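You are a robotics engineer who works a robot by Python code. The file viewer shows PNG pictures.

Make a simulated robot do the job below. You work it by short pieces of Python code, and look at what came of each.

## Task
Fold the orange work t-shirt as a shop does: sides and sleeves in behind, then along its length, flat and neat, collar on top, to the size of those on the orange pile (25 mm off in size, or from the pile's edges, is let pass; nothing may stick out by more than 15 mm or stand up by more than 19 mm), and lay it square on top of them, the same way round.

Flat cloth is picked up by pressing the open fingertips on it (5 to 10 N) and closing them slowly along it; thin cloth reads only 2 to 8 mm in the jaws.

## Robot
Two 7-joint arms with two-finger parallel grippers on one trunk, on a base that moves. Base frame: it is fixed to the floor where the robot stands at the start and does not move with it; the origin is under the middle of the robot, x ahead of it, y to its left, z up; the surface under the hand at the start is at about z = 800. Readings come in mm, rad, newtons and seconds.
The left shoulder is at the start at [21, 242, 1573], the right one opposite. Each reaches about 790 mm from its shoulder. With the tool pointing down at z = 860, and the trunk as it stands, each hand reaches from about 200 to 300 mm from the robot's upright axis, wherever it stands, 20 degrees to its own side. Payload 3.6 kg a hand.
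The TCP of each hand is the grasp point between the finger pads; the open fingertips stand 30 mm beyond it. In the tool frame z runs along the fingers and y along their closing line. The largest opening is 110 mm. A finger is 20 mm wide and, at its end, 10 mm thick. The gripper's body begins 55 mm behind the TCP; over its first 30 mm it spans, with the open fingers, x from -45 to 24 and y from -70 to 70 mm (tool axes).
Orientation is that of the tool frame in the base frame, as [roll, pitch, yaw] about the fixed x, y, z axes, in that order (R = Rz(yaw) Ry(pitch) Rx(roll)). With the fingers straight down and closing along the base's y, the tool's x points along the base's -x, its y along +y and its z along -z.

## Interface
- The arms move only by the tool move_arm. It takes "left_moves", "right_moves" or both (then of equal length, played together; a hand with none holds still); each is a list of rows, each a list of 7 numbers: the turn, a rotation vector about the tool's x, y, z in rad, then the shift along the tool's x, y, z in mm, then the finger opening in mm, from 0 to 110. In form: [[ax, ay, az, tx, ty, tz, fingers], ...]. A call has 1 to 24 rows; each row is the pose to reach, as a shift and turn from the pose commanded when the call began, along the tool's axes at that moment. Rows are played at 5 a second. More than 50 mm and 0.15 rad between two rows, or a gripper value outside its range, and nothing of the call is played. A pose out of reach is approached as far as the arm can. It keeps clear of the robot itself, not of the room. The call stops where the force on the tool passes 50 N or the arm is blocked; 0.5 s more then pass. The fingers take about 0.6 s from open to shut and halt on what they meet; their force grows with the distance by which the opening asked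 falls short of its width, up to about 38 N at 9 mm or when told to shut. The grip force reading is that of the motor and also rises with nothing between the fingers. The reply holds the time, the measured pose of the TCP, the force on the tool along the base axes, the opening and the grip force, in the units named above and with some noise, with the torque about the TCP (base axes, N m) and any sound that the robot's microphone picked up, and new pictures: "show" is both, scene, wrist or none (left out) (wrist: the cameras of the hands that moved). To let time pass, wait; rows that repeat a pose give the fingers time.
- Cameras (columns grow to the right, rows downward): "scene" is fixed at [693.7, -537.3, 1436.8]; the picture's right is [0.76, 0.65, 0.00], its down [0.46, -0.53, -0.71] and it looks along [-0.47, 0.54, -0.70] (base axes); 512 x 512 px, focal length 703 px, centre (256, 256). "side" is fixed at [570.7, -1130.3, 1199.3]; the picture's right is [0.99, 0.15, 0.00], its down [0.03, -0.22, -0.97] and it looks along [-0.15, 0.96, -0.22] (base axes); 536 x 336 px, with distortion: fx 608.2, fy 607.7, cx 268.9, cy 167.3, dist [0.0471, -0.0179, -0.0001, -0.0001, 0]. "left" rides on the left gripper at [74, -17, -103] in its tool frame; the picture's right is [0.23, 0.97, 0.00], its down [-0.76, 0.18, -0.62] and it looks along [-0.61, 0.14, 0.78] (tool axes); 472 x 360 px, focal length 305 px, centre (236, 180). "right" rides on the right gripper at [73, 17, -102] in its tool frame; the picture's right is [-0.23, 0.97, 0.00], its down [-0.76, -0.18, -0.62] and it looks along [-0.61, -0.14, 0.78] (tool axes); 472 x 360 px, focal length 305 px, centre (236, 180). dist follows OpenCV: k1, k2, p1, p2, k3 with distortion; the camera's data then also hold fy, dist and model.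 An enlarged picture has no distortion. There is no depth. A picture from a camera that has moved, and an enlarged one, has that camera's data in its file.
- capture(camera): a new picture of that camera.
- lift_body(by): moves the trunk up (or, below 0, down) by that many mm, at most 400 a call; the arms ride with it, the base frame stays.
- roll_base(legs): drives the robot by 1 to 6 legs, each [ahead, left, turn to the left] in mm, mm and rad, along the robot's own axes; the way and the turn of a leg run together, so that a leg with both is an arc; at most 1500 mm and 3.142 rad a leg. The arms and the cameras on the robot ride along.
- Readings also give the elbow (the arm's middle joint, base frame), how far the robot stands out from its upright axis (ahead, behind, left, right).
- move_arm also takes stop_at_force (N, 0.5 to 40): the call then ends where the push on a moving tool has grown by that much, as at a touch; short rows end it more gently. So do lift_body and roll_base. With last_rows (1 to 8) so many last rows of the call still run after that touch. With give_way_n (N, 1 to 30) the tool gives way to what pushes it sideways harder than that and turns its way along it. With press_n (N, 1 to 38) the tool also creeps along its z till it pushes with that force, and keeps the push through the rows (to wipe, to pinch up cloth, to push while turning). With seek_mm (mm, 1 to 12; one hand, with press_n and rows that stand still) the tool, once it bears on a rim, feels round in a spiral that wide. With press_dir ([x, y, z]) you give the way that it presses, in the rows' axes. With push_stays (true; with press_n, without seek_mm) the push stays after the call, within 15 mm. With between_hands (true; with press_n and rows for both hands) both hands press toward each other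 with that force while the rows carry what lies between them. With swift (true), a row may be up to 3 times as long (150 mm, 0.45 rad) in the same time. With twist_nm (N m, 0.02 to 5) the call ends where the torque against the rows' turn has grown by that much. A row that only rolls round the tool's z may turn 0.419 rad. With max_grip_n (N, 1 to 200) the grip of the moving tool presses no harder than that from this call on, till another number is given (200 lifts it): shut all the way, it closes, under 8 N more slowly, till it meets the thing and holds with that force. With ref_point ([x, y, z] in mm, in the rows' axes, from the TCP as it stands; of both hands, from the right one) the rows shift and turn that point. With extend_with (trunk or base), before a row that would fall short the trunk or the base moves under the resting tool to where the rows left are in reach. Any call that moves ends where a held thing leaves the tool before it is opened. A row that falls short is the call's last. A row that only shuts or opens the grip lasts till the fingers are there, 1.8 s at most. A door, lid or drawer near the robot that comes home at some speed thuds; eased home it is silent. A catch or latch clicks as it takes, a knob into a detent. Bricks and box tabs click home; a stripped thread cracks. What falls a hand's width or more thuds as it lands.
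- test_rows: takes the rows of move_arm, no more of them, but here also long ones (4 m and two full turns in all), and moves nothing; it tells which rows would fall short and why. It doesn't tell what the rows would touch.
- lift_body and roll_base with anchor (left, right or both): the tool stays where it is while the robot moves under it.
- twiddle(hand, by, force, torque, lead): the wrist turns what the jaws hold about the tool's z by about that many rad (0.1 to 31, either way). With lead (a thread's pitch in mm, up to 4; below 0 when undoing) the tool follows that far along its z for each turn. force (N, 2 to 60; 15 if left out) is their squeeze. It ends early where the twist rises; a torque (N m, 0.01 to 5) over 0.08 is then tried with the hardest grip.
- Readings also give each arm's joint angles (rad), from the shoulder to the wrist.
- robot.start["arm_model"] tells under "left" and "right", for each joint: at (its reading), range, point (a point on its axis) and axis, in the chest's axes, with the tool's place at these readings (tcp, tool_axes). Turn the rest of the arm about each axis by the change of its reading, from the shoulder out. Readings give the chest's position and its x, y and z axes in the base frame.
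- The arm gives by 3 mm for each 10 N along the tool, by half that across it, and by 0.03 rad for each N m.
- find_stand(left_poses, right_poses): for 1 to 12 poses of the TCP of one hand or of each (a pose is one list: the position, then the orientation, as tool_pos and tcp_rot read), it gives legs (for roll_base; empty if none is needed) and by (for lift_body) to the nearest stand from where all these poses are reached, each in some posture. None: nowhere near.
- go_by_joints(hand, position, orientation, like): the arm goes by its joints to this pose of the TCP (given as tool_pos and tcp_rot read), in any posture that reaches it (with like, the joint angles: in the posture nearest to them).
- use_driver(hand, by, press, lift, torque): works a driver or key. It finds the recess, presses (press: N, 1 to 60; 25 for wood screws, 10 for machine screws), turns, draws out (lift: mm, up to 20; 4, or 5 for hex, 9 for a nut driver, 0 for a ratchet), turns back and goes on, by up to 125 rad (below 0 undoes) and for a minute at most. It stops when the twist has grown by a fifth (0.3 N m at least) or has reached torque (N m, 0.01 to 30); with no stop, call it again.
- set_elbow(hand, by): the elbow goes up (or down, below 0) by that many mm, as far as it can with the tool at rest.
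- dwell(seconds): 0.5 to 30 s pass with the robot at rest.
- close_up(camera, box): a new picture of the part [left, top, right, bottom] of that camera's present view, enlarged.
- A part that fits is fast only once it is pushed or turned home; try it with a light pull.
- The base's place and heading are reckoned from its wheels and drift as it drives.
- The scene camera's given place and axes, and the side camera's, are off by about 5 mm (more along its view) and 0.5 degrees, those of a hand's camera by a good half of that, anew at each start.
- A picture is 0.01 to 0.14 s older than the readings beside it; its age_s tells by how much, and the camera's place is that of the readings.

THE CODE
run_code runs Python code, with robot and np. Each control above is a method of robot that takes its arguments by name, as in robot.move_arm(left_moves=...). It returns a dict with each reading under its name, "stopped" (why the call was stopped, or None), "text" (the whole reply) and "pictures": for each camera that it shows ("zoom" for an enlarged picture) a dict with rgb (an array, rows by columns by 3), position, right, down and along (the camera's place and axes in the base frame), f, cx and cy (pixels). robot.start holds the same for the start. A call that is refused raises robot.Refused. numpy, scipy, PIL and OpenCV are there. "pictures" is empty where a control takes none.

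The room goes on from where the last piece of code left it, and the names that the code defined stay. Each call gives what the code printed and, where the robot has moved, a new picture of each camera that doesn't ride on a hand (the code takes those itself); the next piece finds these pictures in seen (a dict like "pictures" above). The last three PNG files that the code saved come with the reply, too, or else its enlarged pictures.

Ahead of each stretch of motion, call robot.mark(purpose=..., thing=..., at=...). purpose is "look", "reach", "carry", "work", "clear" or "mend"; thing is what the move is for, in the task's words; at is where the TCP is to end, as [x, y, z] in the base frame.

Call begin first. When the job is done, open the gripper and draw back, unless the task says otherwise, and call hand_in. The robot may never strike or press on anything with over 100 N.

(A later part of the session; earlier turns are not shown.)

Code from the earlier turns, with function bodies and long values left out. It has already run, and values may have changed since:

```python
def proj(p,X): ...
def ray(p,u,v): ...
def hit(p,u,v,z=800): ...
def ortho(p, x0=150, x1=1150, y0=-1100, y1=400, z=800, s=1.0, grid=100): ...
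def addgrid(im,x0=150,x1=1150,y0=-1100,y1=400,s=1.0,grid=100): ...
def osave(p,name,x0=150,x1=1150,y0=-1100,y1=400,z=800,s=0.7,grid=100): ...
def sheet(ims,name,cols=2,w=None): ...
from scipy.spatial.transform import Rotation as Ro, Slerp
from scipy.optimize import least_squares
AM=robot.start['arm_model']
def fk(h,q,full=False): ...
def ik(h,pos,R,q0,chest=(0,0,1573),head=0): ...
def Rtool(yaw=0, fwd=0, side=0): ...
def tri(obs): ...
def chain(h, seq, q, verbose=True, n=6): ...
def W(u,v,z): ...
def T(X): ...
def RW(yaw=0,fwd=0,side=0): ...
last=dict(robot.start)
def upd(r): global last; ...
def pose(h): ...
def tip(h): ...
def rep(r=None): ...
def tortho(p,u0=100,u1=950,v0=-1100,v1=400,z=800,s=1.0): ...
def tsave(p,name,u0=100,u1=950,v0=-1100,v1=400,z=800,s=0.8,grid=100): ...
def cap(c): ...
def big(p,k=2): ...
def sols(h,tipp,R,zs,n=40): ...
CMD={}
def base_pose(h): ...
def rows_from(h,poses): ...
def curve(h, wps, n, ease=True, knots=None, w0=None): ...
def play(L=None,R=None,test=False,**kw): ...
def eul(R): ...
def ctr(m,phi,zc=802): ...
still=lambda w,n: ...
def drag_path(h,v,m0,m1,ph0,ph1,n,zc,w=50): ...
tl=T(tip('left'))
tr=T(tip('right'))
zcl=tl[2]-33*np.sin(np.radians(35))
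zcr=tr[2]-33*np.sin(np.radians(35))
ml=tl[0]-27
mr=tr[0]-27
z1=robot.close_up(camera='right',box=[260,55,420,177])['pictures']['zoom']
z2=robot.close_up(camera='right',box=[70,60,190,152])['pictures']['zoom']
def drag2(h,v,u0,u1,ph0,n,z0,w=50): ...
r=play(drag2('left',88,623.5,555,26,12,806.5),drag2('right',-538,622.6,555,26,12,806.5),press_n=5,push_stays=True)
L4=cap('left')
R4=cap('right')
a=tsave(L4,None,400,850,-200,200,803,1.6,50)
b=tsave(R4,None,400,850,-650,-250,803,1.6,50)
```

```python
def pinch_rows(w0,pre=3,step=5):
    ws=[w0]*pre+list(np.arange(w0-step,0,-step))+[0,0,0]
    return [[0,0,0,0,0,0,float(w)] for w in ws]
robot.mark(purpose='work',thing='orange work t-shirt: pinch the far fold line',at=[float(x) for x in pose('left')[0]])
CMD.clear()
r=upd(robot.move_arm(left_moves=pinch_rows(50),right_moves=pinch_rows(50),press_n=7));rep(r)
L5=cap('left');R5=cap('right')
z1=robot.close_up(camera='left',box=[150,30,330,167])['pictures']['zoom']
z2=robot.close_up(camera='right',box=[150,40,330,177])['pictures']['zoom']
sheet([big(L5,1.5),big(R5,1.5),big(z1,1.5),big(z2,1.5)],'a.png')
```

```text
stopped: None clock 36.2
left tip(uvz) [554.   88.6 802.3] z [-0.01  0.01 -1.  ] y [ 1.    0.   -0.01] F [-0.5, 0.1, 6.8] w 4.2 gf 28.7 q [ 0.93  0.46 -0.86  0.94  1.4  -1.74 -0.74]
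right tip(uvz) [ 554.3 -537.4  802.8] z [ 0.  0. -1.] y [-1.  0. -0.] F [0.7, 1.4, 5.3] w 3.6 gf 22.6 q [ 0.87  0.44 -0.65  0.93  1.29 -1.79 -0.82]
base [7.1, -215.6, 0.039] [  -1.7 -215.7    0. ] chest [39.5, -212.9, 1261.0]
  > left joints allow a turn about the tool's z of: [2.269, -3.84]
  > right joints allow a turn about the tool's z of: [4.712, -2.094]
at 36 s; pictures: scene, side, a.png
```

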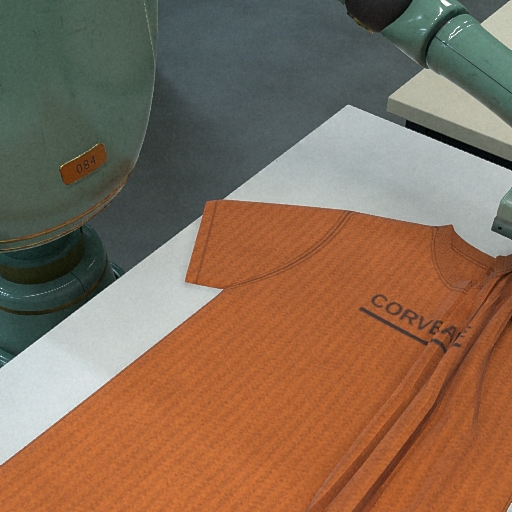

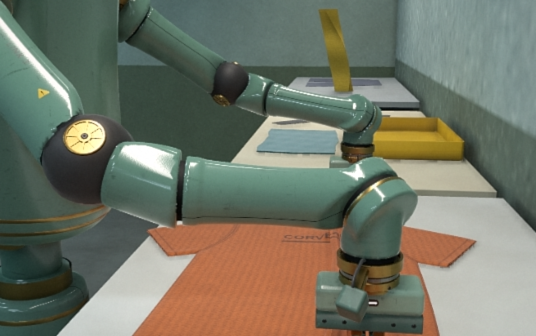

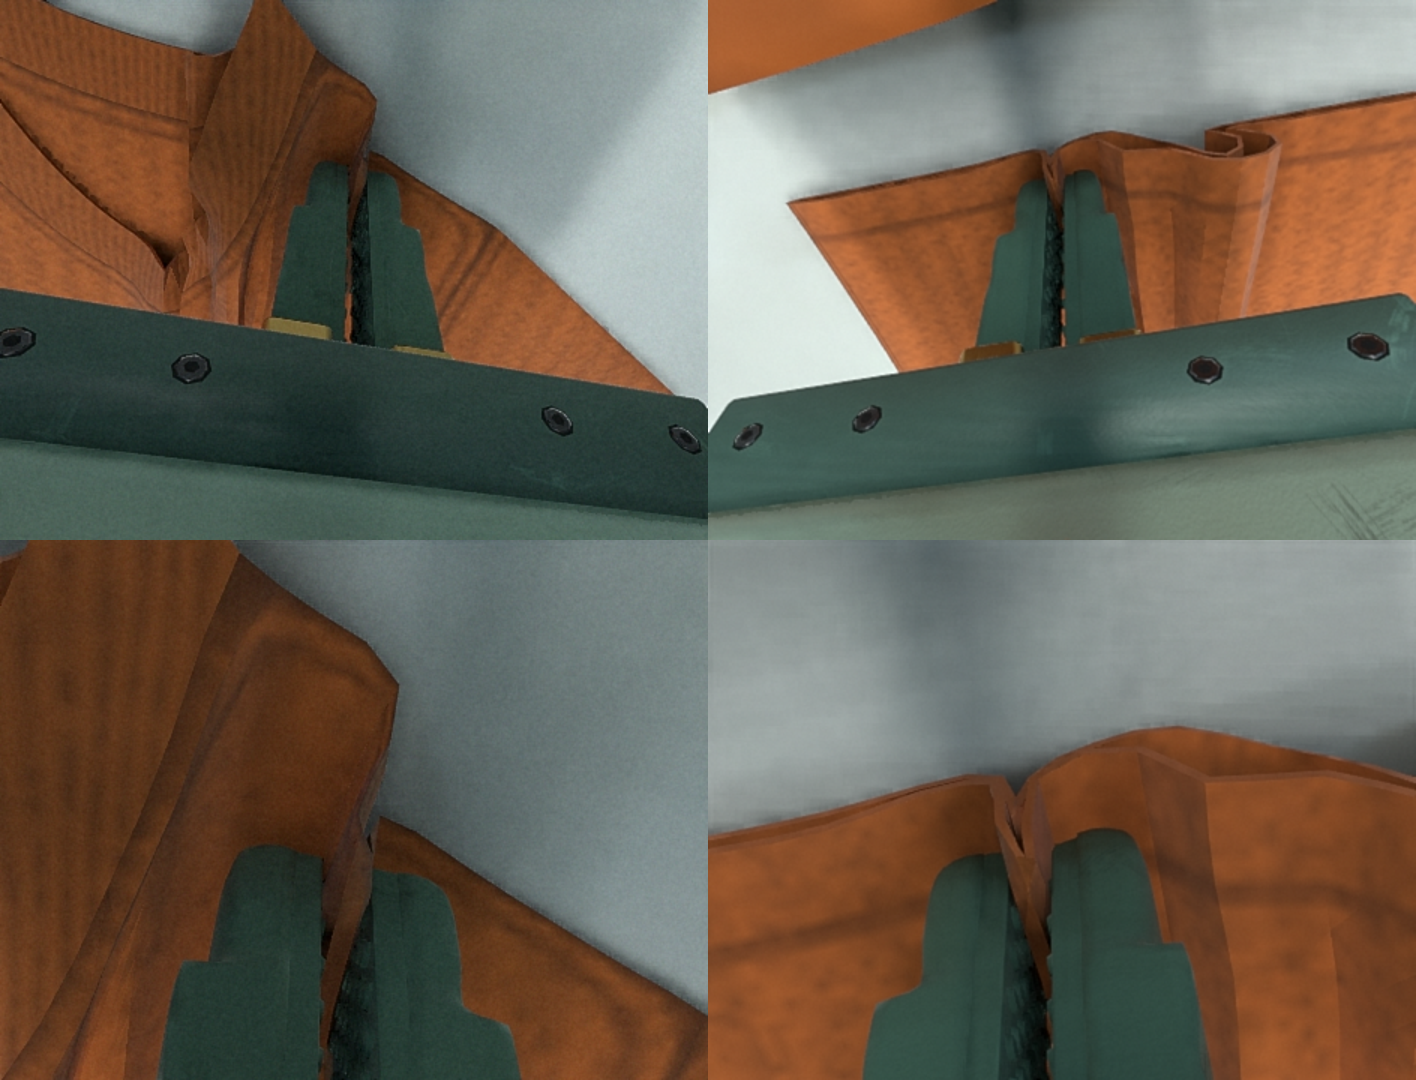

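```python
CMD.clear()
wl=[((550,89,900),RW(-90,5),0),((545,92,1100),RW(-90,30),0),((590,112,1340),RW(-90,62),0)]
wr=[((550,-539,900),RW(90,5),0),((545,-540,1100),RW(90,30),0),((590,-520,1340),RW(90,62),0)]
kn=[0.19,0.55,1.0]
pl=curve('left',wl,22,knots=kn);pr=curve('right',wr,22,knots=kn)
play(pl,pr,test=True)
robot.mark(purpose='work',thing='orange work t-shirt: lift by the far fold line to turn it face down',at=[float(x) for x in pl[-1][0]-30*pl[-1][1][:,2]])
r=play(pl,pr);rep(r)
L5=cap('left');R5=cap('right')
sheet([big(L5,1.5),big(R5,1.5)],'a.png')
```

```text
every row is in reach
stopped: None clock 41.7
left tip(uvz) [ 588.   113.  1337.6] z [ 0.88 -0.01 -0.47] y [ 0.47 -0.    0.88] F [1.0, -1.6, -1.0] w 4.0 gf 27.4 q [ 1.36  0.85 -0.49  1.9   1.48 -1.96 -0.36]
right tip(uvz) [ 591.1 -520.2 1337.7] z [ 0.88  0.01 -0.47] y [-0.47 -0.   -0.88] F [-0.5, 1.1, -0.4] w 3.4 gf 38.3 q [ 1.32  0.68 -0.38  1.9   1.45 -2.15 -0.32]
base [7.1, -215.6, 0.039] [  -1.7 -215.7    0. ] chest [40.5, -213.0, 1260.9]
  > left joints allow a turn about the tool's z of: [2.618, -3.316]
  > right joints allow a turn about the tool's z of: [4.363, -2.618]
at 42 s; pictures: scene, side, a.png
```

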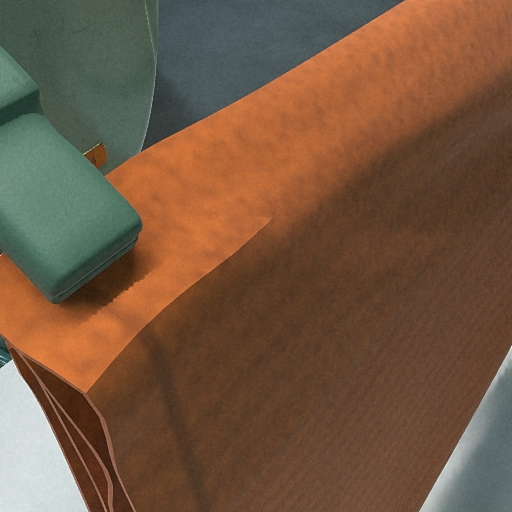

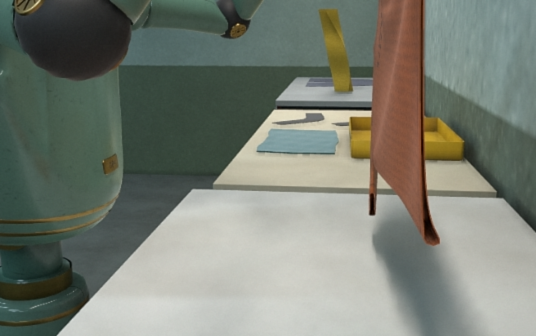

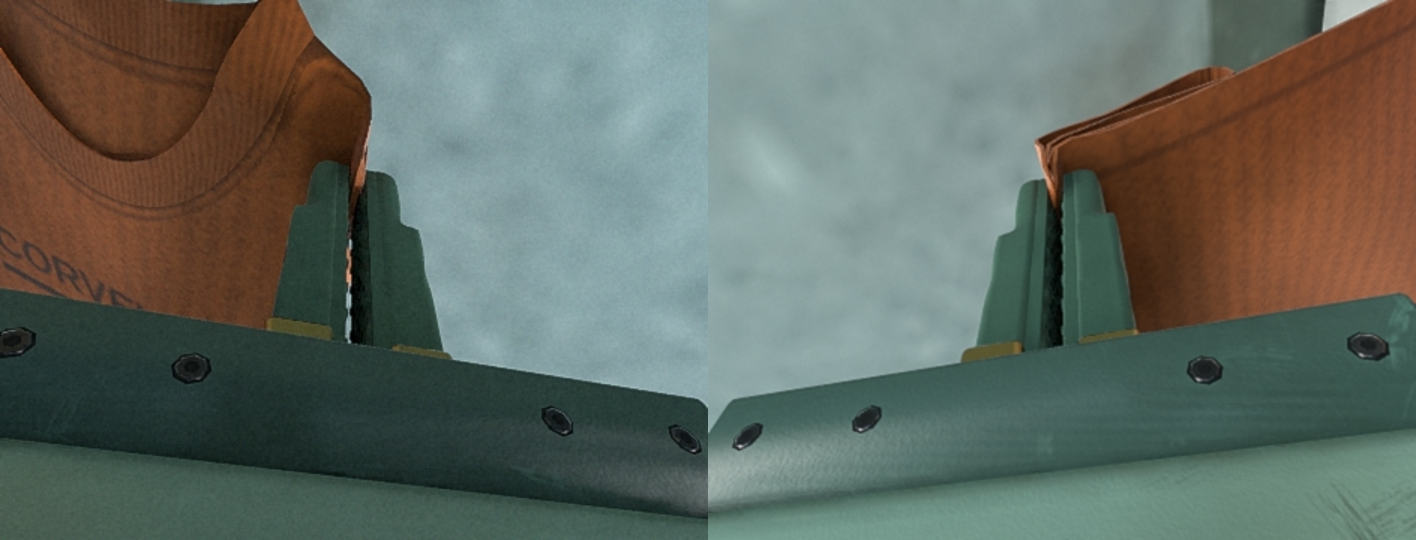

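```python
robot.mark(purpose='work',thing='orange work t-shirt: lay it face down with the first side folded in',at=[float(x) for x in W(215,223,839)])
r=upd(robot.roll_base(legs=[[0,110,0]]));rep(r)
CMD.clear()
vl=T(tip('left'))[1];vr=T(tip('right'))[1];print(vl,vr,vl-vr)
def both(wps,n,kn=None,ease=True,dv=(0,0)):
    pl=curve('left',[((u,vl+dv[0],z),RW(-90,ph),w) for u,z,ph,w in wps],n,knots=kn,ease=ease)
    pr=curve('right',[((u,vr+dv[1],z),RW(90,ph),w) for u,z,ph,w in wps],n,knots=kn,ease=ease)
    return pl,pr
pl,pr=both([(765,1322,70,0),(740,1275,65,0),(500,1045,48,0),(275,835,40,0),(235,816,40,0)],24)
play(pl,pr,test=True)
```

```text
stopped: None clock 43.8
left tip(uvz) [ 588.7  216.1 1337.8] z [ 0.88 -0.01 -0.47] y [ 0.47 -0.    0.88] F [1.2, -1.7, -0.7] w 4.0 gf 27.4 q [ 1.36  0.85 -0.49  1.9   1.48 -1.96 -0.36]
right tip(uvz) [ 591.8 -416.5 1337.4] z [ 0.88  0.01 -0.47] y [-0.47 -0.   -0.88] F [-0.8, 0.7, -0.7] w 3.4 gf 37.7 q [ 1.32  0.68 -0.38  1.9   1.45 -2.15 -0.32]
base [6.2, -110.6, 0.04] [   1.7 -110.8    0. ] chest [37.0, -109.7, 1261.1]
216.12488687699934 -416.53812298857406 632.6630098655734
every row is in reach
at 44 s; pictures: scene, side
```

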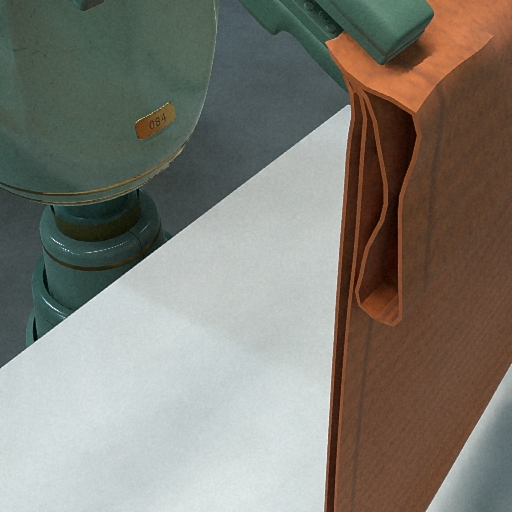

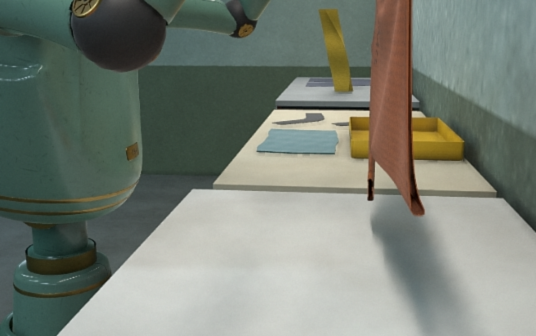

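```python
pl,pr=both([(700,1332,68,0),(762,1318,70,0)],12)
r=play(pl,pr);rep(r)
S0=cap('side')
pl,pr=both([(740,1275,65,0),(640,1180,57,0)],12)
r=play(pl,pr);rep(r)
z=robot.close_up(camera='side',box=[300,150,536,298])['pictures']['zoom']
sheet([S0['rgb'],z['rgb']],'a.png')
```

```text
stopped: None clock 47.6
left tip(uvz) [ 761.6  218.  1317.2] z [ 0.94 -0.   -0.34] y [ 0.34 -0.    0.94] F [1.0, -1.6, -1.0] w 3.8 gf 27.0 q [ 1.44  0.53 -0.58  1.21  0.94 -1.29 -0.91]
right tip(uvz) [ 762.1 -413.9 1317.3] z [ 0.94  0.   -0.34] y [-0.34 -0.01 -0.94] F [-0.1, 1.0, -0.4] w 3.4 gf 38.5 q [ 1.41  0.44 -0.5   1.22  0.87 -1.35 -0.91]
base [6.2, -110.8, 0.04] [   1.7 -111.     0. ] chest [36.9, -107.9, 1260.9]
  > left joints allow a turn about the tool's z of: [2.269, -5.934]
  > right joints allow a turn about the tool's z of: [4.887, -2.269]
stopped: None clock 50.8
left tip(uvz) [ 639.5  217.5 1179.2] z [ 0.84 -0.   -0.54] y [0.54 0.   0.84] F [0.9, -1.4, -0.5] w 3.8 gf 27.0 q [ 1.02  0.81 -0.52  1.83  1.13 -1.59 -0.54]
right tip(uvz) [ 640.  -415.6 1180.5] z [ 0.84 -0.   -0.54] y [-0.54  0.   -0.84] F [-0.1, 1.0, -0.9] w 3.4 gf 38.2 q [ 0.97  0.67 -0.41  1.84  1.07 -1.72 -0.55]
base [6.2, -110.8, 0.04] [   1.7 -111.     0. ] chest [36.7, -107.8, 1260.8]
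  > left joints allow a turn about the tool's z of: [2.618, -4.712]
  > right joints allow a turn about the tool's z of: [4.538, -2.618]
at 51 s; pictures: scene, side, a.png
```

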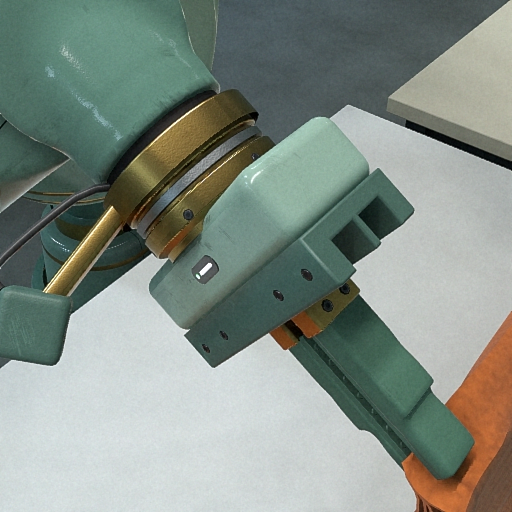

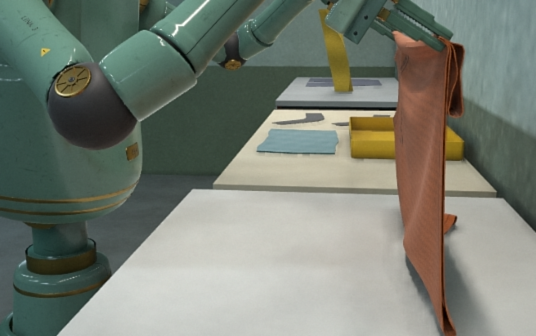

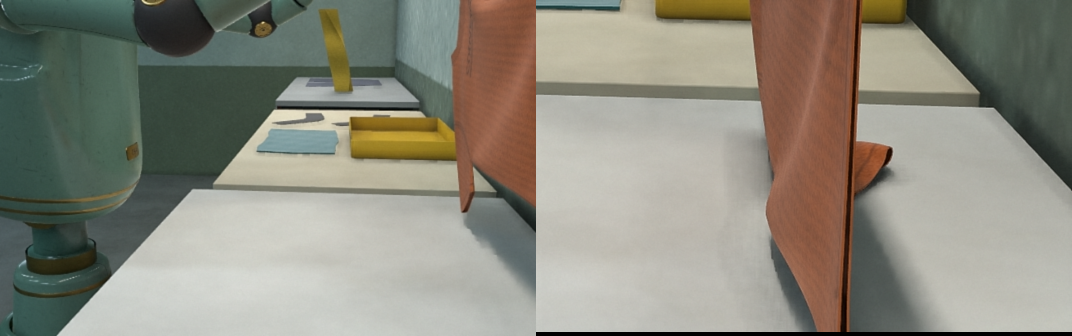

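```python
pl,pr=both([(590,1142,55,0),(440,1000,46,0),(280,840,40,0),(240,818,40,0)],24)
r=play(pl,pr);rep(r)
L5=cap('left');R5=cap('right')
sheet([big(L5,1.5),big(R5,1.5)],'a.png')
a=tsave(cap('side'),None,100,900,-500,400,803,0.8,100);b=tsave(cap('scene'),None,100,900,-500,400,803,0.8,100)
sheet([a,b],'b.png')
```

```text
stopped: None clock 58.7
left tip(uvz) [240.5 217.3 817.3] z [ 0.64 -0.   -0.77] y [ 0.77 -0.    0.64] F [1.1, -0.9, -0.4] w 3.8 gf 27.0 q [-0.6   1.28 -0.62  2.33 -0.29 -1.06  0.41]
right tip(uvz) [ 241.3 -413.3  817.5] z [ 0.65  0.   -0.76] y [-0.76  0.01 -0.65] F [0.2, 0.6, -0.2] w 3.1 gf 38.1 q [-0.85  0.83 -0.19  2.35 -0.12 -0.89 -0.26]
base [6.2, -110.8, 0.04] [   1.7 -111.     0. ] chest [36.0, -108.1, 1261.2]
  > left joints allow a turn about the tool's z of: [3.665, -4.887]
  > right joints allow a turn about the tool's z of: [2.967, -3.491]
at 59 s; pictures: scene, side, a.png, b.png
```

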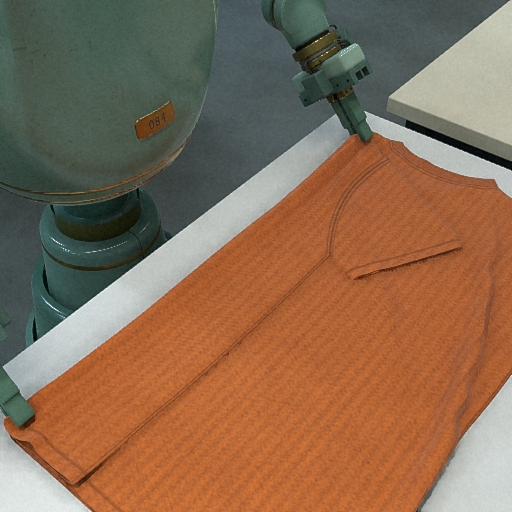

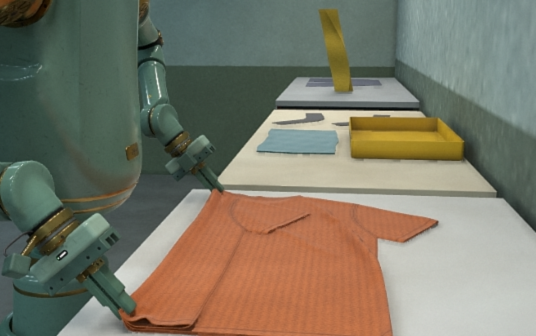

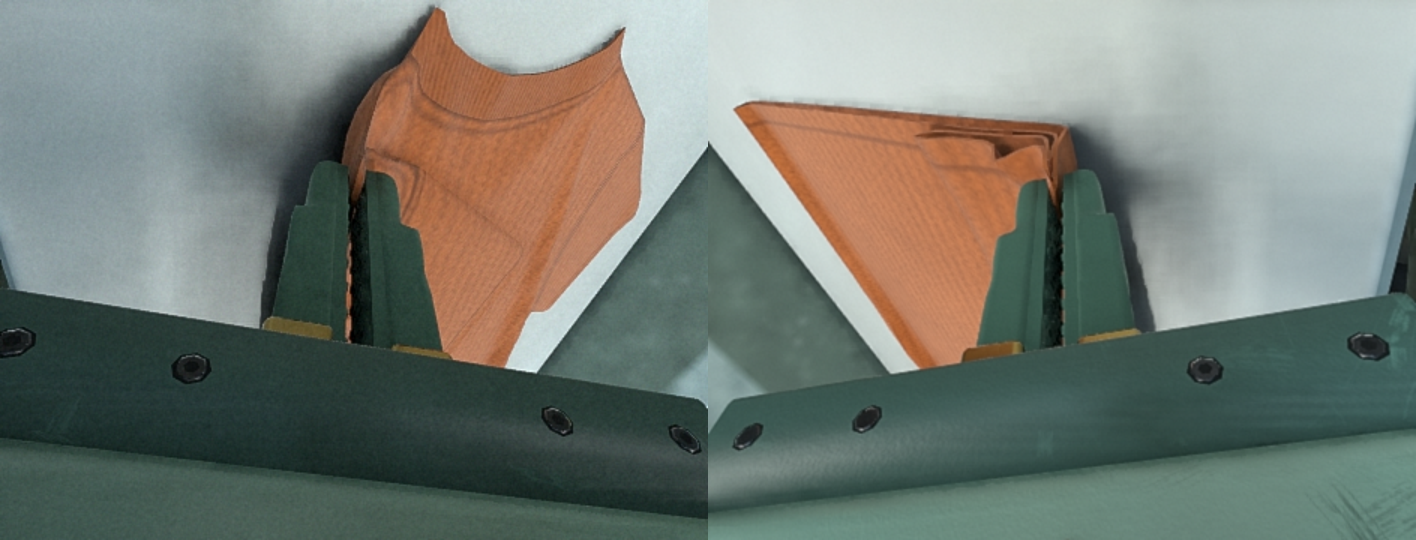

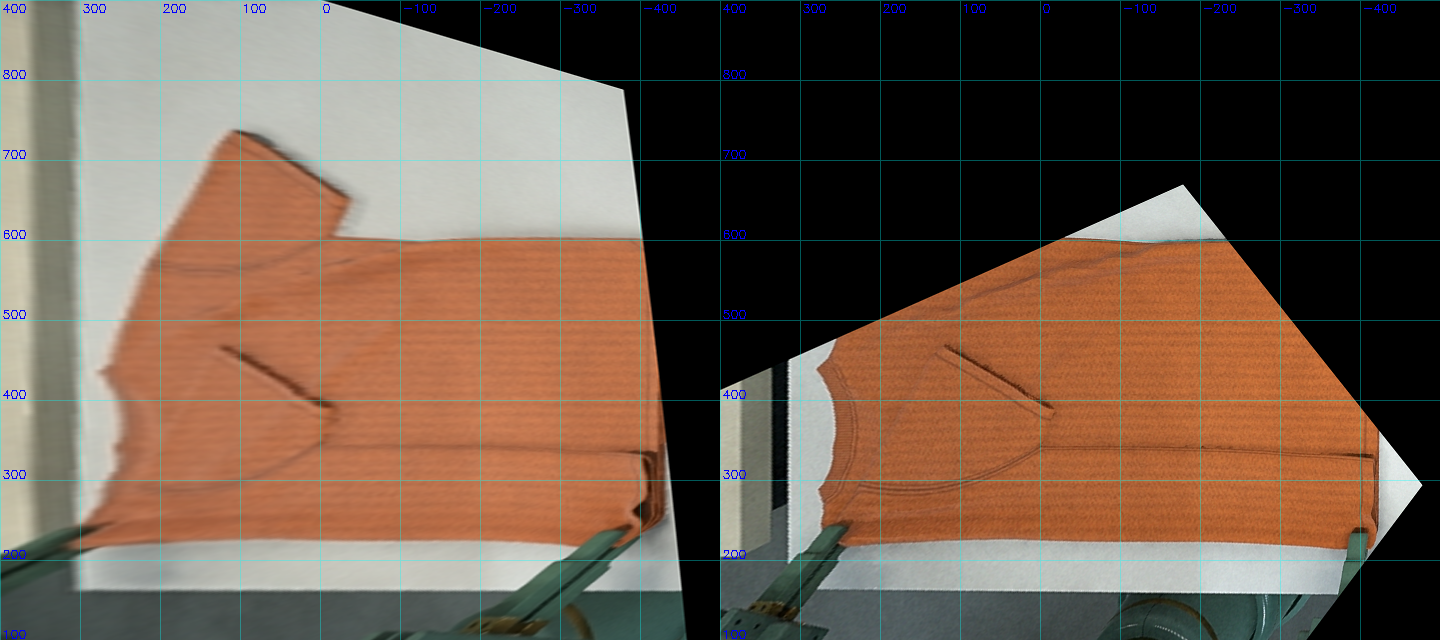

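```python
CMD.clear()
vl=T(tip('left'))[1];vr=T(tip('right'))[1]
def seq(h,v,items):
    yaw=-90 if h=='left' else 90
    return [(W(u,v,z),RW(yaw,ph),w) for u,z,ph,w in items]
items=[(234,816,38,0),(226,814.5,34,0),(221,813.5,31,0),(221,813.5,31,22),(214,813.5,29,22),(204,814,26,22),(194,817,23,22),(188,828,20,22),(190,855,16,26),(205,885,14,32)]
pl=seq('left',vl,items);pr=seq('right',vr,items)
play(pl,pr,test=True)
```

```text
left hand would fall short: row 9, 10 (row 9: joint 4 at its end (1 is at the shoulder); short by 22.0 mm and 0.052 rad; the last pose is in reach with the trunk moved by 50.0 mm; with extend_with the robot looks for a place from which the rows are in reach)
right hand would fall short: row 9, 10 (row 9: joint 4 at its end (1 is at the shoulder); short by 30.0 mm and 0.07 rad; the last pose is in reach with the trunk moved by 50.0 mm; with extend_with the robot looks for a place from which the rows are in reach)
at 59 s; pictures: scene, side
```

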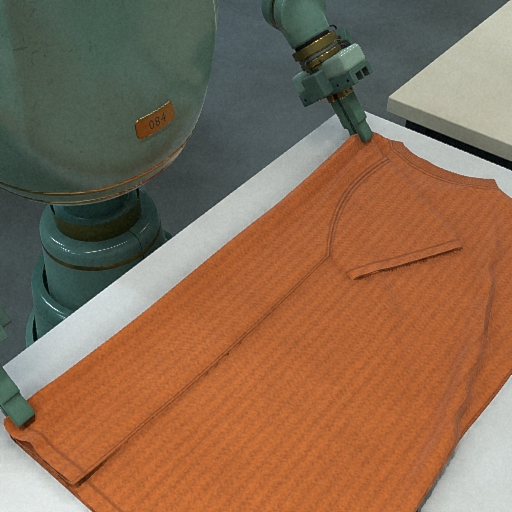

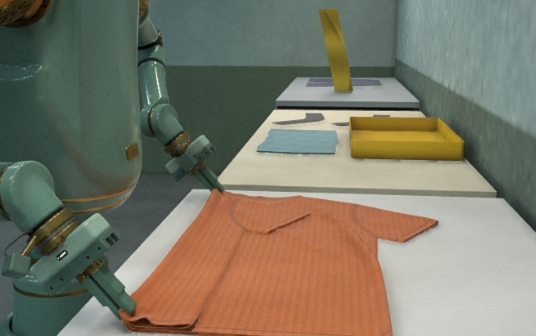

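```python
def seq(h,v,items):
    yaw=-90 if h=='left' else 90;sg=1 if h=='left' else -1
    return [(W(u,v+sg*dv,z),RW(yaw,ph),w) for u,dv,z,ph,w in items]
items=[(234,0,816,38,0),(227,0,814.5,34,0),(222,0,813.5,31,0),(222,0,813.5,31,22),(215,2,813.5,29,22),(205,6,814,26,22),(196,16,816,23,22),(195,38,822,20,24),(210,58,840,16,28),(245,66,868,14,32),(290,62,895,14,36)]
pl=seq('left',vl,items);pr=seq('right',vr,items)
t=play(pl,pr,test=True)
if 'every row' in t['text']:
    r=play(pl[:3],pr[:3])
    robot.mark(purpose='clear',thing='orange work t-shirt: let go of the first fold',at=[float(x) for x in pl[-1][0]-30*pl[-1][1][:,2]])
    r=play(pl[3:],pr[3:]);rep(r)
    L5=cap('left');R5=cap('right')
    sheet([big(L5,1.5),big(R5,1.5)],'a.png')
    a=tsave(cap('side'),None,100,800,-500,350,803,0.9,100);b=tsave(cap('scene'),None,100,800,-500,350,803,0.9,100)
    sheet([a,b],'b.png')
```

```text
every row is in reach
Traceback (most recent call last):
  File "code22", line 11, in <module>
    r=play(pl[3:],pr[3:]);rep(r)
  File "code10", line 36, in play
    r=upd(robot.move_arm(**a,**kw))
          ~~~~~~~~~~~~~~^^^^^^^^^^
Refused: row 8 steps farther than a row can; nothing moved
at 60 s; pictures: scene, side
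```

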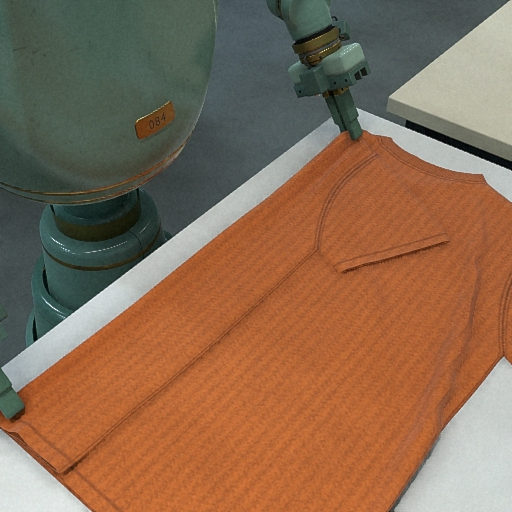

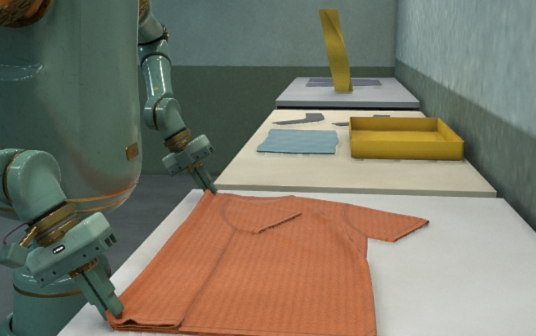

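```python
items=[(222,0,813.5,31,22),(215,2,813.5,29,22),(205,6,814,26,22),(196,16,816,23,22),(195,38,822,20,24),(210,58,840,16,28),(242,66,866,14,32),(278,64,890,14,36)]
pl=seq('left',vl,items);pr=seq('right',vr,items)
r=play(pl,pr);rep(r)
L5=cap('left');R5=cap('right')
sheet([big(L5,1.5),big(R5,1.5)],'a.png')
a=tsave(cap('side'),None,100,800,-500,350,803,0.9,100);b=tsave(cap('scene'),None,100,800,-500,350,803,0.9,100)
sheet([a,b],'b.png')
a=tsave(L5,None,150,750,-100,350,803,1.3,50);b=tsave(R5,None,150,750,-550,-100,803,1.3,50)
sheet([a,b],'c.png')
```

```text
stopped: None clock 63.0
left tip(uvz) [278.1 280.7 889.9] z [ 0.24  0.   -0.97] y [0.97 0.   0.24] F [0.4, -0.2, -0.2] w 35.7 gf 0.1 q [-0.58  2.08 -0.36  2.39  0.61 -0.64  0.27]
right tip(uvz) [ 278.9 -476.6  890.1] z [ 0.24 -0.01 -0.97] y [-0.97  0.   -0.24] F [-0.4, 0.2, -0.1] w 36.3 gf 0.0 q [-0.82  1.36  0.28  2.43  1.15 -1.32 -0.3 ]
base [6.2, -110.8, 0.04] [   1.7 -111.     0. ] chest [36.5, -108.1, 1261.2]
  > left joints allow a turn about the tool's z of: [4.363, -3.142]
  > right joints allow a turn about the tool's z of: [3.665, -2.793]
at 63 s; pictures: scene, side, a.png, b.png, c.png
```

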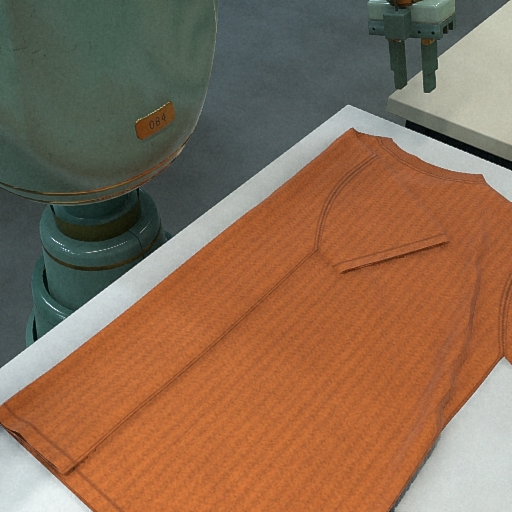

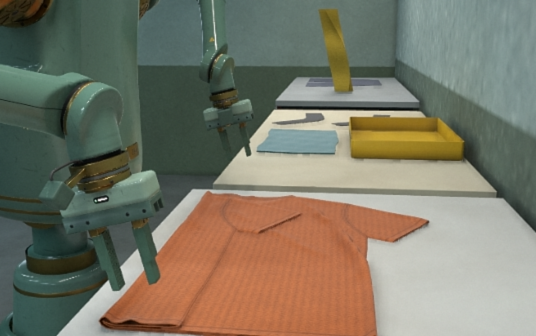

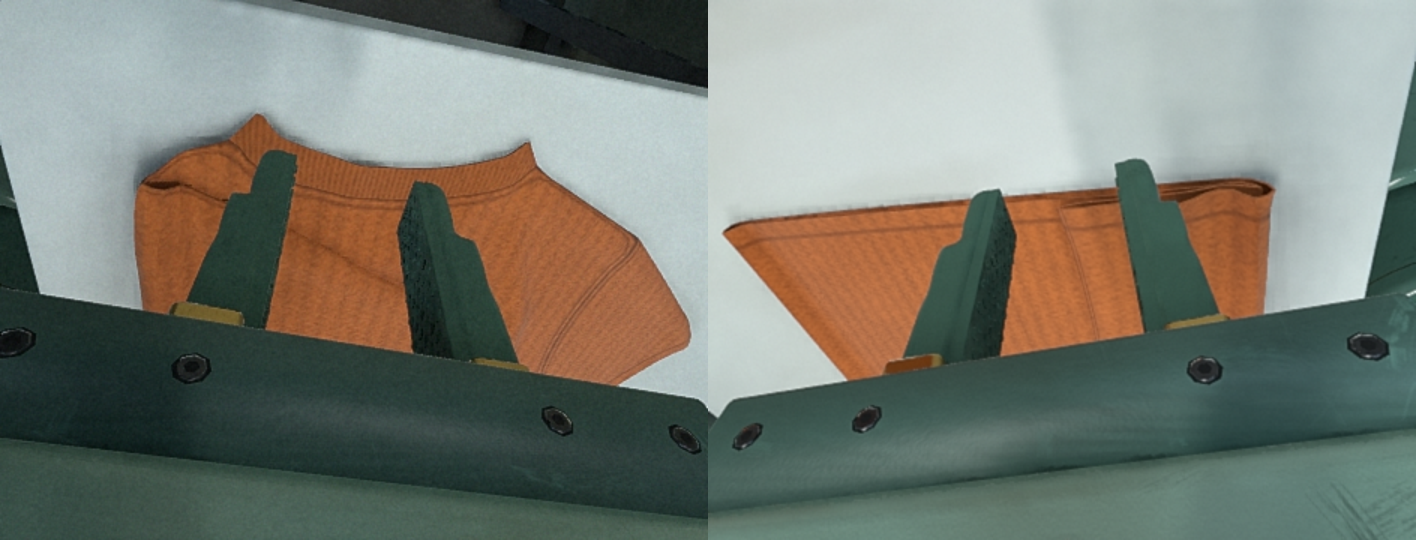

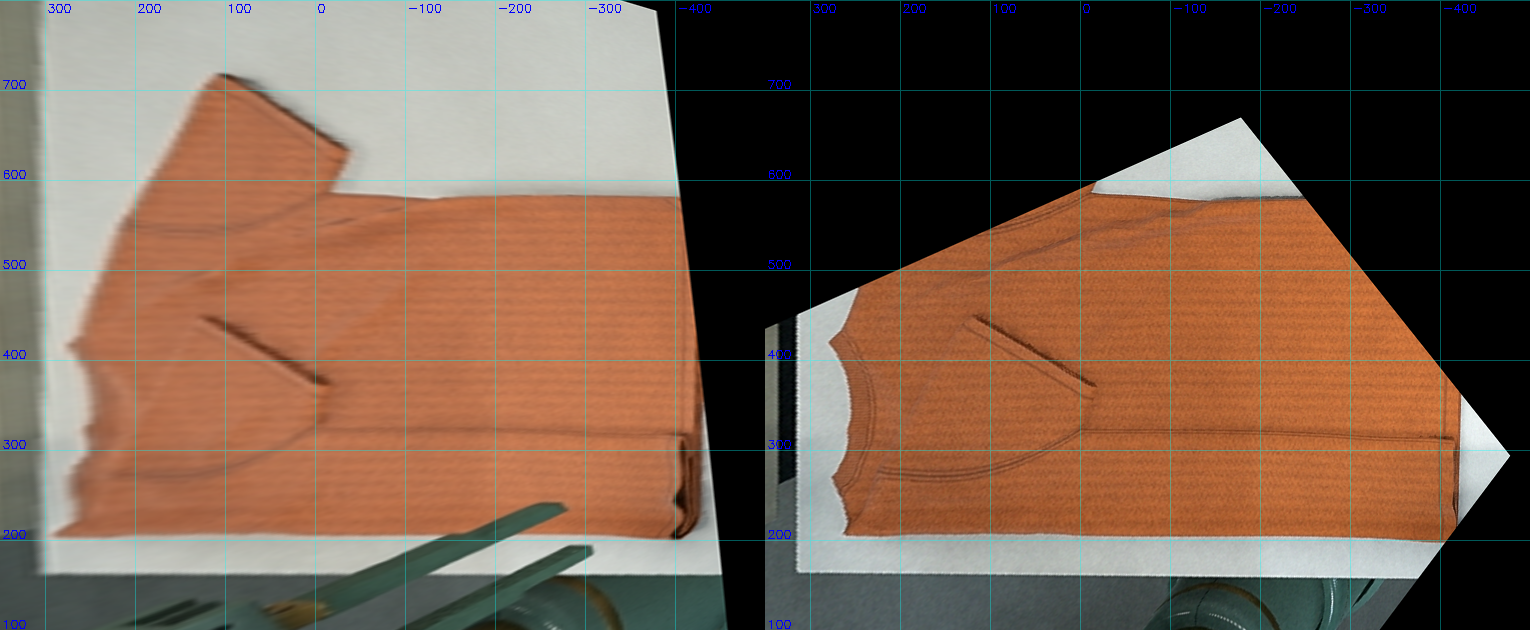

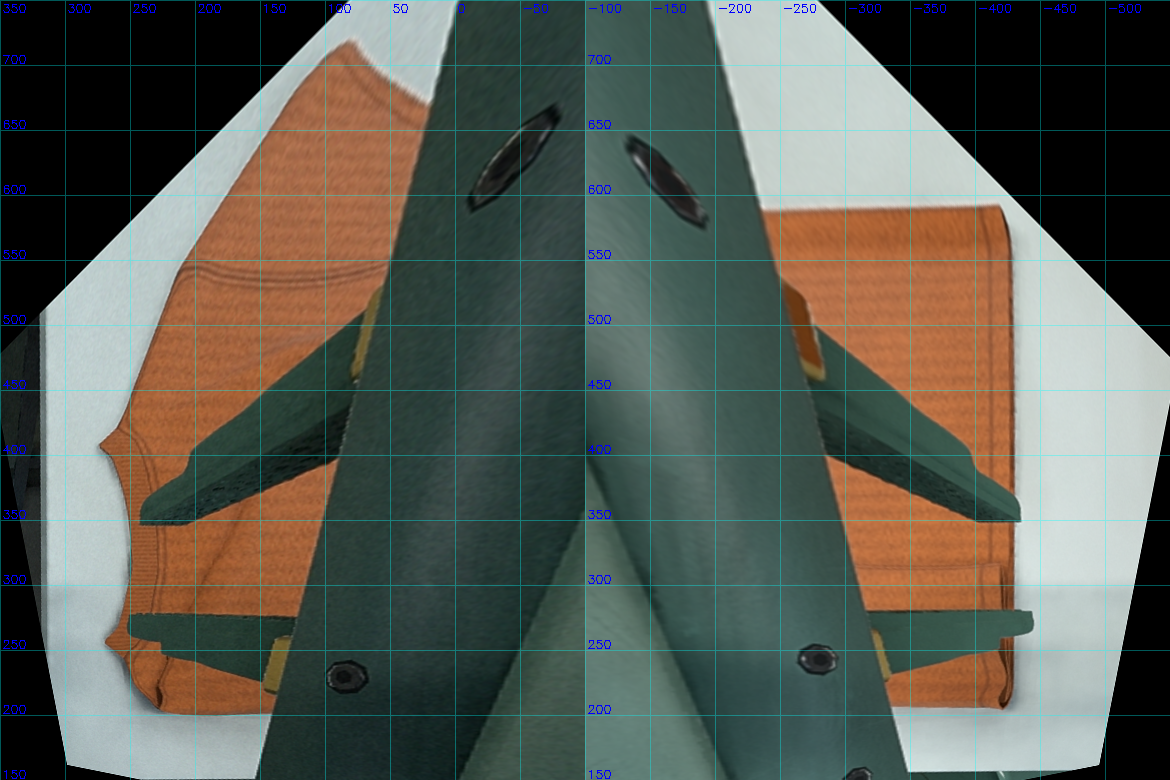

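```python
Sd=cap('side')
print(T(tri([(Sd,428.5,221.5),(L5,690/1.5,345/1.5)])[0]))
pl=curve('left',[((470,205,905),RW(-90,20),40),((655,100,868),RW(-90,30),40)],13,w0=36)
pr=curve('right',[((430,-440,895),RW(90,6),40),((553,-413,852),RW(90,0),40)],13,w0=36)
robot.mark(purpose='reach',thing='orange work t-shirt: far sleeve tip and far hem corner',at=[float(x) for x in W(655,88,845)])
r=play(pl,pr);rep(r)
L6=cap('left');R6=cap('right')
sheet([big(L6,1.5),big(R6,1.5)],'a.png')
a=tsave(L6,None,480,780,-100,250,806,2,50);b=tsave(R6,None,380,680,-500,-150,806,2,50)
sheet([a,b],'c.png')
```

```text
[714.81  88.06 806.4 ]
stopped: None clock 65.4
left tip(uvz) [544.7 166.8 899. ] z [ 0.4  -0.   -0.91] y [0.91 0.01 0.4 ] F [0.4, -0.4, -0.5] w 38.9 gf 0.0 q [-1.16  2.56  0.5   1.72  1.26 -0.58  0.05]
right tip(uvz) [ 481.4 -427.5  885.6] z [ 0.06 -0.   -1.  ] y [-1.   -0.   -0.06] F [-0.6, -0.1, -0.1] w 39.5 gf 0.1 q [-1.16  2.48  0.51  1.65  2.   -0.79 -0.61]
base [6.1, -110.8, 0.04] [   1.6 -111.     0. ] chest [35.9, -108.3, 1261.1]
  > left hand out of reach, approached as far as the arm can: row 9 (row 9: joint 1, 2 at its end (1 is at the shoulder); short by 16.0 mm and 0.017 rad)
  > left joints allow a turn about the tool's z of: [2.967, -2.967]
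  > right joints allow a turn about the tool's z of: [3.665, -2.269]
at 65 s; pictures: scene, side, a.png, c.png
```

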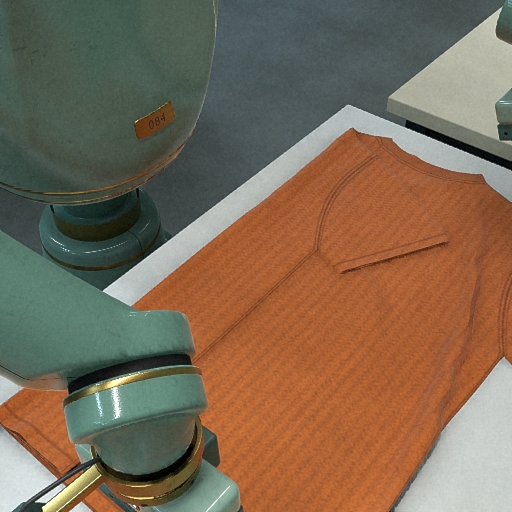

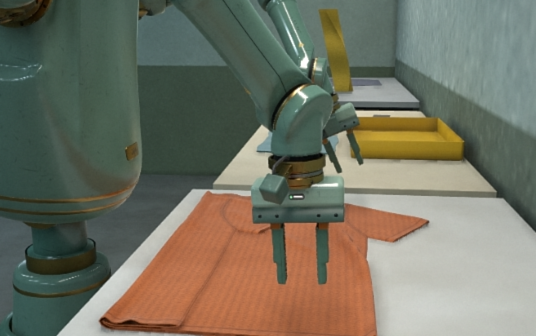

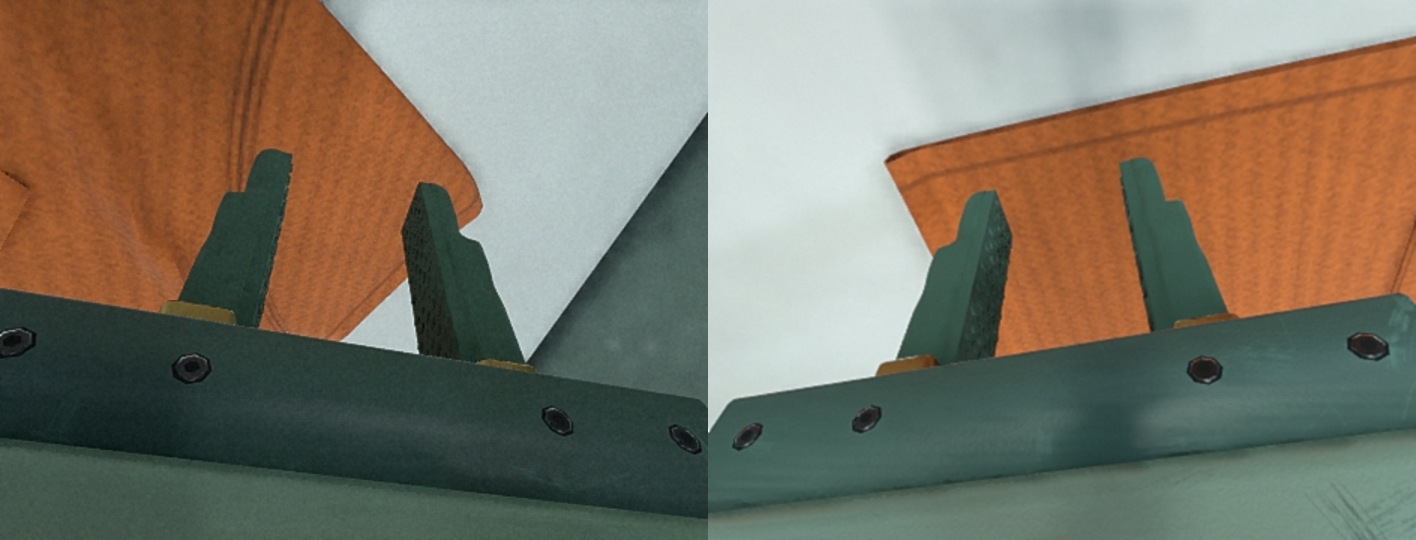

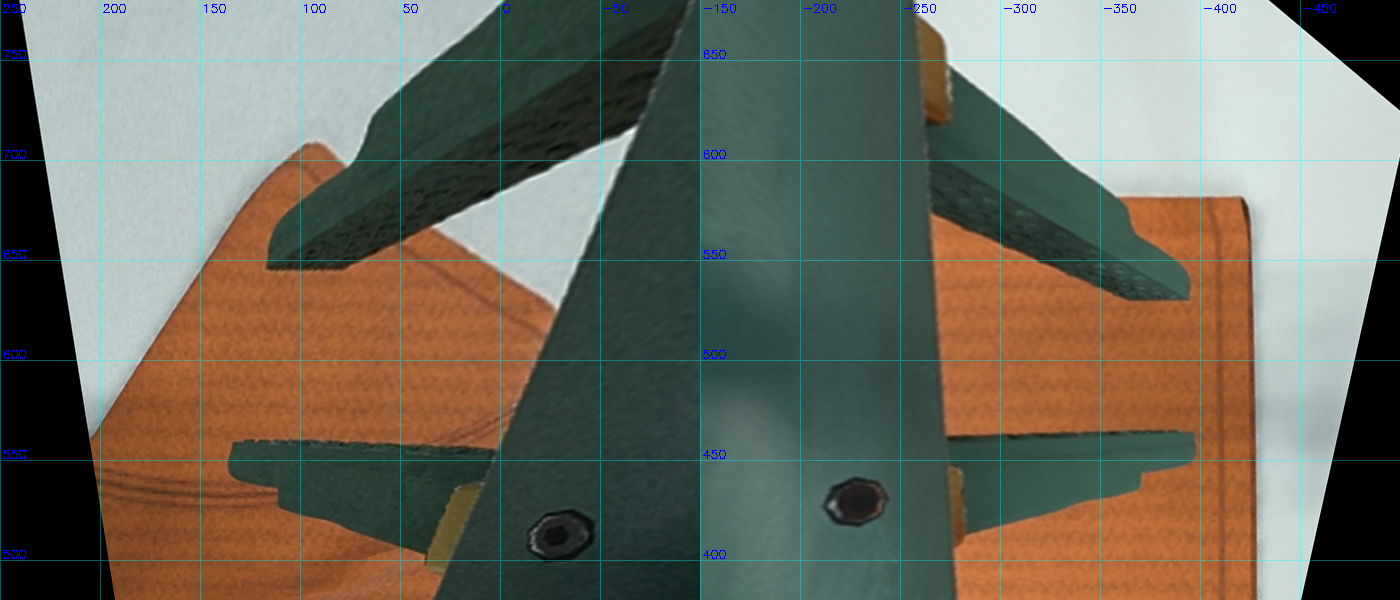

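```python
print(last['chest axes'],last['left_elbow'],last['right_elbow'])
def chestT():
    return np.array(last['chest position'],float),np.array(last['chest axes'],float).T
def fkw(h,q):
    c,C=chestT();p,R,pts=fk(h,q,True)
    return c+C@p,C@R,[c+C@x for x in pts]
def ikw(h,tipuvz,R,q0,wt=0.5):
    c,C=chestT();pc=C.T@(W(*tipuvz)-30*R[:,2]-c);Rc=C.T@R
    lo,hi=np.array(AM[h]['range']).T;q0=np.clip(q0,lo+.06,hi-.06)
    def f(q):
        p,r=fk(h,q);return np.r_[p-pc,200*Ro.from_matrix(r@Rc.T).as_rotvec(),wt*(q-q0)]
    s=least_squares(f,q0,bounds=(lo+.05,hi-.05),max_nfev=80)
    return s.x,np.linalg.norm(s.fun[:6])
for h,tg,R in(('left',(655,100,880),RW(-90,30)),('right',(553,-413,870),RW(90,0))):
    q0=np.array(last[h+'_joint angles']);p,R0,_=fkw(h,q0);print(h,'model err',(p-pose(h)[0]).round(1))
    for like in([.8,.45,-.7,1.1,1.,-1.3,-.8],[.6,.1,0,1.1,.6,-1.3,-1.1],[1.1,.7,-1.3,1.1,1.4,-1.1,-.8]):
        q,e=ikw(h,tg,R,np.array(like));print(' goal',q,round(e,1))
        for s in np.linspace(0,1,7):
            p,Rq,pts=fkw(h,q0+(q-q0)*s);print('    ',T(p+30*Rq[:,2]).round(),T(Rq[:,2]),'elbow',T(pts[3]).round())
```

```text
[[0.9952, 0.0396, -0.089], [-0.0398, 0.9992, 0.0002], [0.0889, 0.0033, 0.996]] [302.0, 304.1, 1321.0] [321.9, -520.1, 1316.0]
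left model err [-0.9 -0.  -0.2]
 goal [ 0.88  0.34 -0.74  1.19  0.88 -1.43 -0.64] 0.0
     [544. 167. 899.] [ 0.4  -0.   -0.91] elbow [ 314.  292. 1320.]
     [ 566.  417. 1013.] [ 0.55  0.34 -0.76] elbow [ 217.  381. 1353.]
     [ 480.  581. 1030.] [ 0.47  0.54 -0.7 ] elbow [ 119.  434. 1311.]
     [413. 613. 939.] [ 0.35  0.52 -0.78] elbow [  71.  441. 1214.]
     [443. 515. 828.] [ 0.33  0.35 -0.88] elbow [  97.  403. 1109.]
     [550. 326. 795.] [ 0.39  0.15 -0.91] elbow [ 182.  325. 1050.]
     [655. 100. 880.] [ 0.5  -0.   -0.87] elbow [ 281.  219. 1065.]
 goal [ 0.73 -0.   -0.1   1.19  0.46 -1.55 -1.01] 0.0
     [544. 167. 899.] [ 0.4  -0.   -0.91] elbow [ 314.  292. 1320.]
     [ 583.  409. 1029.] [ 0.61  0.32 -0.73] elbow [ 209.  390. 1343.]
     [ 501.  587. 1061.] [ 0.56  0.56 -0.62] elbow [ 103.  440. 1284.]
     [422. 641. 973.] [ 0.43  0.61 -0.67] elbow [  53.  432. 1170.]
     [439. 554. 845.] [ 0.37  0.47 -0.8 ] elbow [  82.  368. 1056.]
     [545. 355. 794.] [ 0.41  0.23 -0.88] elbow [169. 260. 999.]
     [655. 100. 880.] [ 0.5  -0.   -0.87] elbow [ 260.  127. 1026.]
 goal [ 1.16  0.5  -1.33  1.19  1.12 -1.19 -0.43] 0.0
     [544. 167. 899.] [ 0.4  -0.   -0.91] elbow [ 314.  292. 1320.]
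     [ 553.  431. 1010.] [ 0.51  0.36 -0.78] elbow [ 216.  378. 1363.]
     [ 455.  588. 1014.] [ 0.41  0.52 -0.75] elbow [ 118.  431. 1326.]
     [394. 597. 910.] [ 0.32  0.44 -0.84] elbow [  76.  443. 1232.]
     [441. 478. 804.] [ 0.32  0.24 -0.92] elbow [ 113.  414. 1137.]
     [552. 290. 790.] [ 0.38  0.06 -0.92] elbow [ 207.  348. 1094.]
     [655. 100. 880.] [ 0.5  -0.   -0.87] elbow [ 308.  256. 1129.]
right model err [-0.2 -0.1  0.2]
 goal [ 0.94  0.53 -0.77  1.16  1.53 -1.99 -0.56] 0.0
     [ 481. -428.  886.] [ 0.06 -0.   -1.  ] elbow [ 300. -533. 1316.]
     [ 482. -639.  976.] [ 0.16 -0.23 -0.96] elbow [ 207. -608. 1349.]
     [ 403. -762.  988.] [ 0.11 -0.29 -0.95] elbow [ 118. -652. 1314.]
     [ 345. -776.  919.] [ 0.03 -0.18 -0.98] elbow [  74. -662. 1230.]
     [ 364. -695.  835.] [-0.02 -0.01 -1.  ] elbow [  97. -636. 1137.]
     [ 450. -560.  810.] [-0.05  0.08 -1.  ] elbow [ 176. -577. 1082.]
     [ 553. -413.  870.] [ 0.  0. -1.] elbow [ 275. -493. 1092.]
 goal [ 0.8  -0.04  0.29  1.16  0.64 -2.33 -0.97] 0.0
     [ 481. -428.  886.] [ 0.06 -0.   -1.  ] elbow [ 300. -533. 1316.]
     [ 512. -642. 1004.] [ 0.28 -0.25 -0.93] elbow [ 191. -621. 1334.]
     [ 438. -798. 1039.] [ 0.29 -0.41 -0.86] elbow [  91. -662. 1272.]
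     [ 360. -847.  966.] [ 0.19 -0.41 -0.89] elbow [  50. -648. 1159.]
     [ 364. -775.  853.] [ 0.09 -0.25 -0.96] elbow [  90. -582. 1051.]
     [ 451. -612.  803.] [ 0.03 -0.06 -1.  ] elbow [ 183. -475. 1004.]
     [ 553. -413.  870.] [-0.  0. -1.] elbow [ 275. -347. 1041.]
 goal [ 1.24  0.66 -1.4   1.16  1.79 -1.63 -0.59] 0.0
     [ 481. -428.  886.] [ 0.06 -0.   -1.  ] elbow [ 300. -533. 1316.]
     [ 472. -651.  976.] [ 0.15 -0.23 -0.96] elbow [ 206. -605. 1358.]
     [ 384. -767.  977.] [ 0.1  -0.25 -0.96] elbow [ 115. -650. 1327.]
     [ 331. -760.  895.] [ 0.04 -0.09 -1.  ] elbow [  76. -663. 1246.]
     [ 365. -659.  815.] [-0.    0.1  -0.99] elbow [ 109. -643. 1162.]
     [ 453. -526.  803.] [-0.05  0.16 -0.99] elbow [ 196. -594. 1124.]
     [ 553. -413.  870.] [ 0.  0. -1.] elbow [ 293. -521. 1158.]
at 65 s; pictures: none, as the robot has not moved
```

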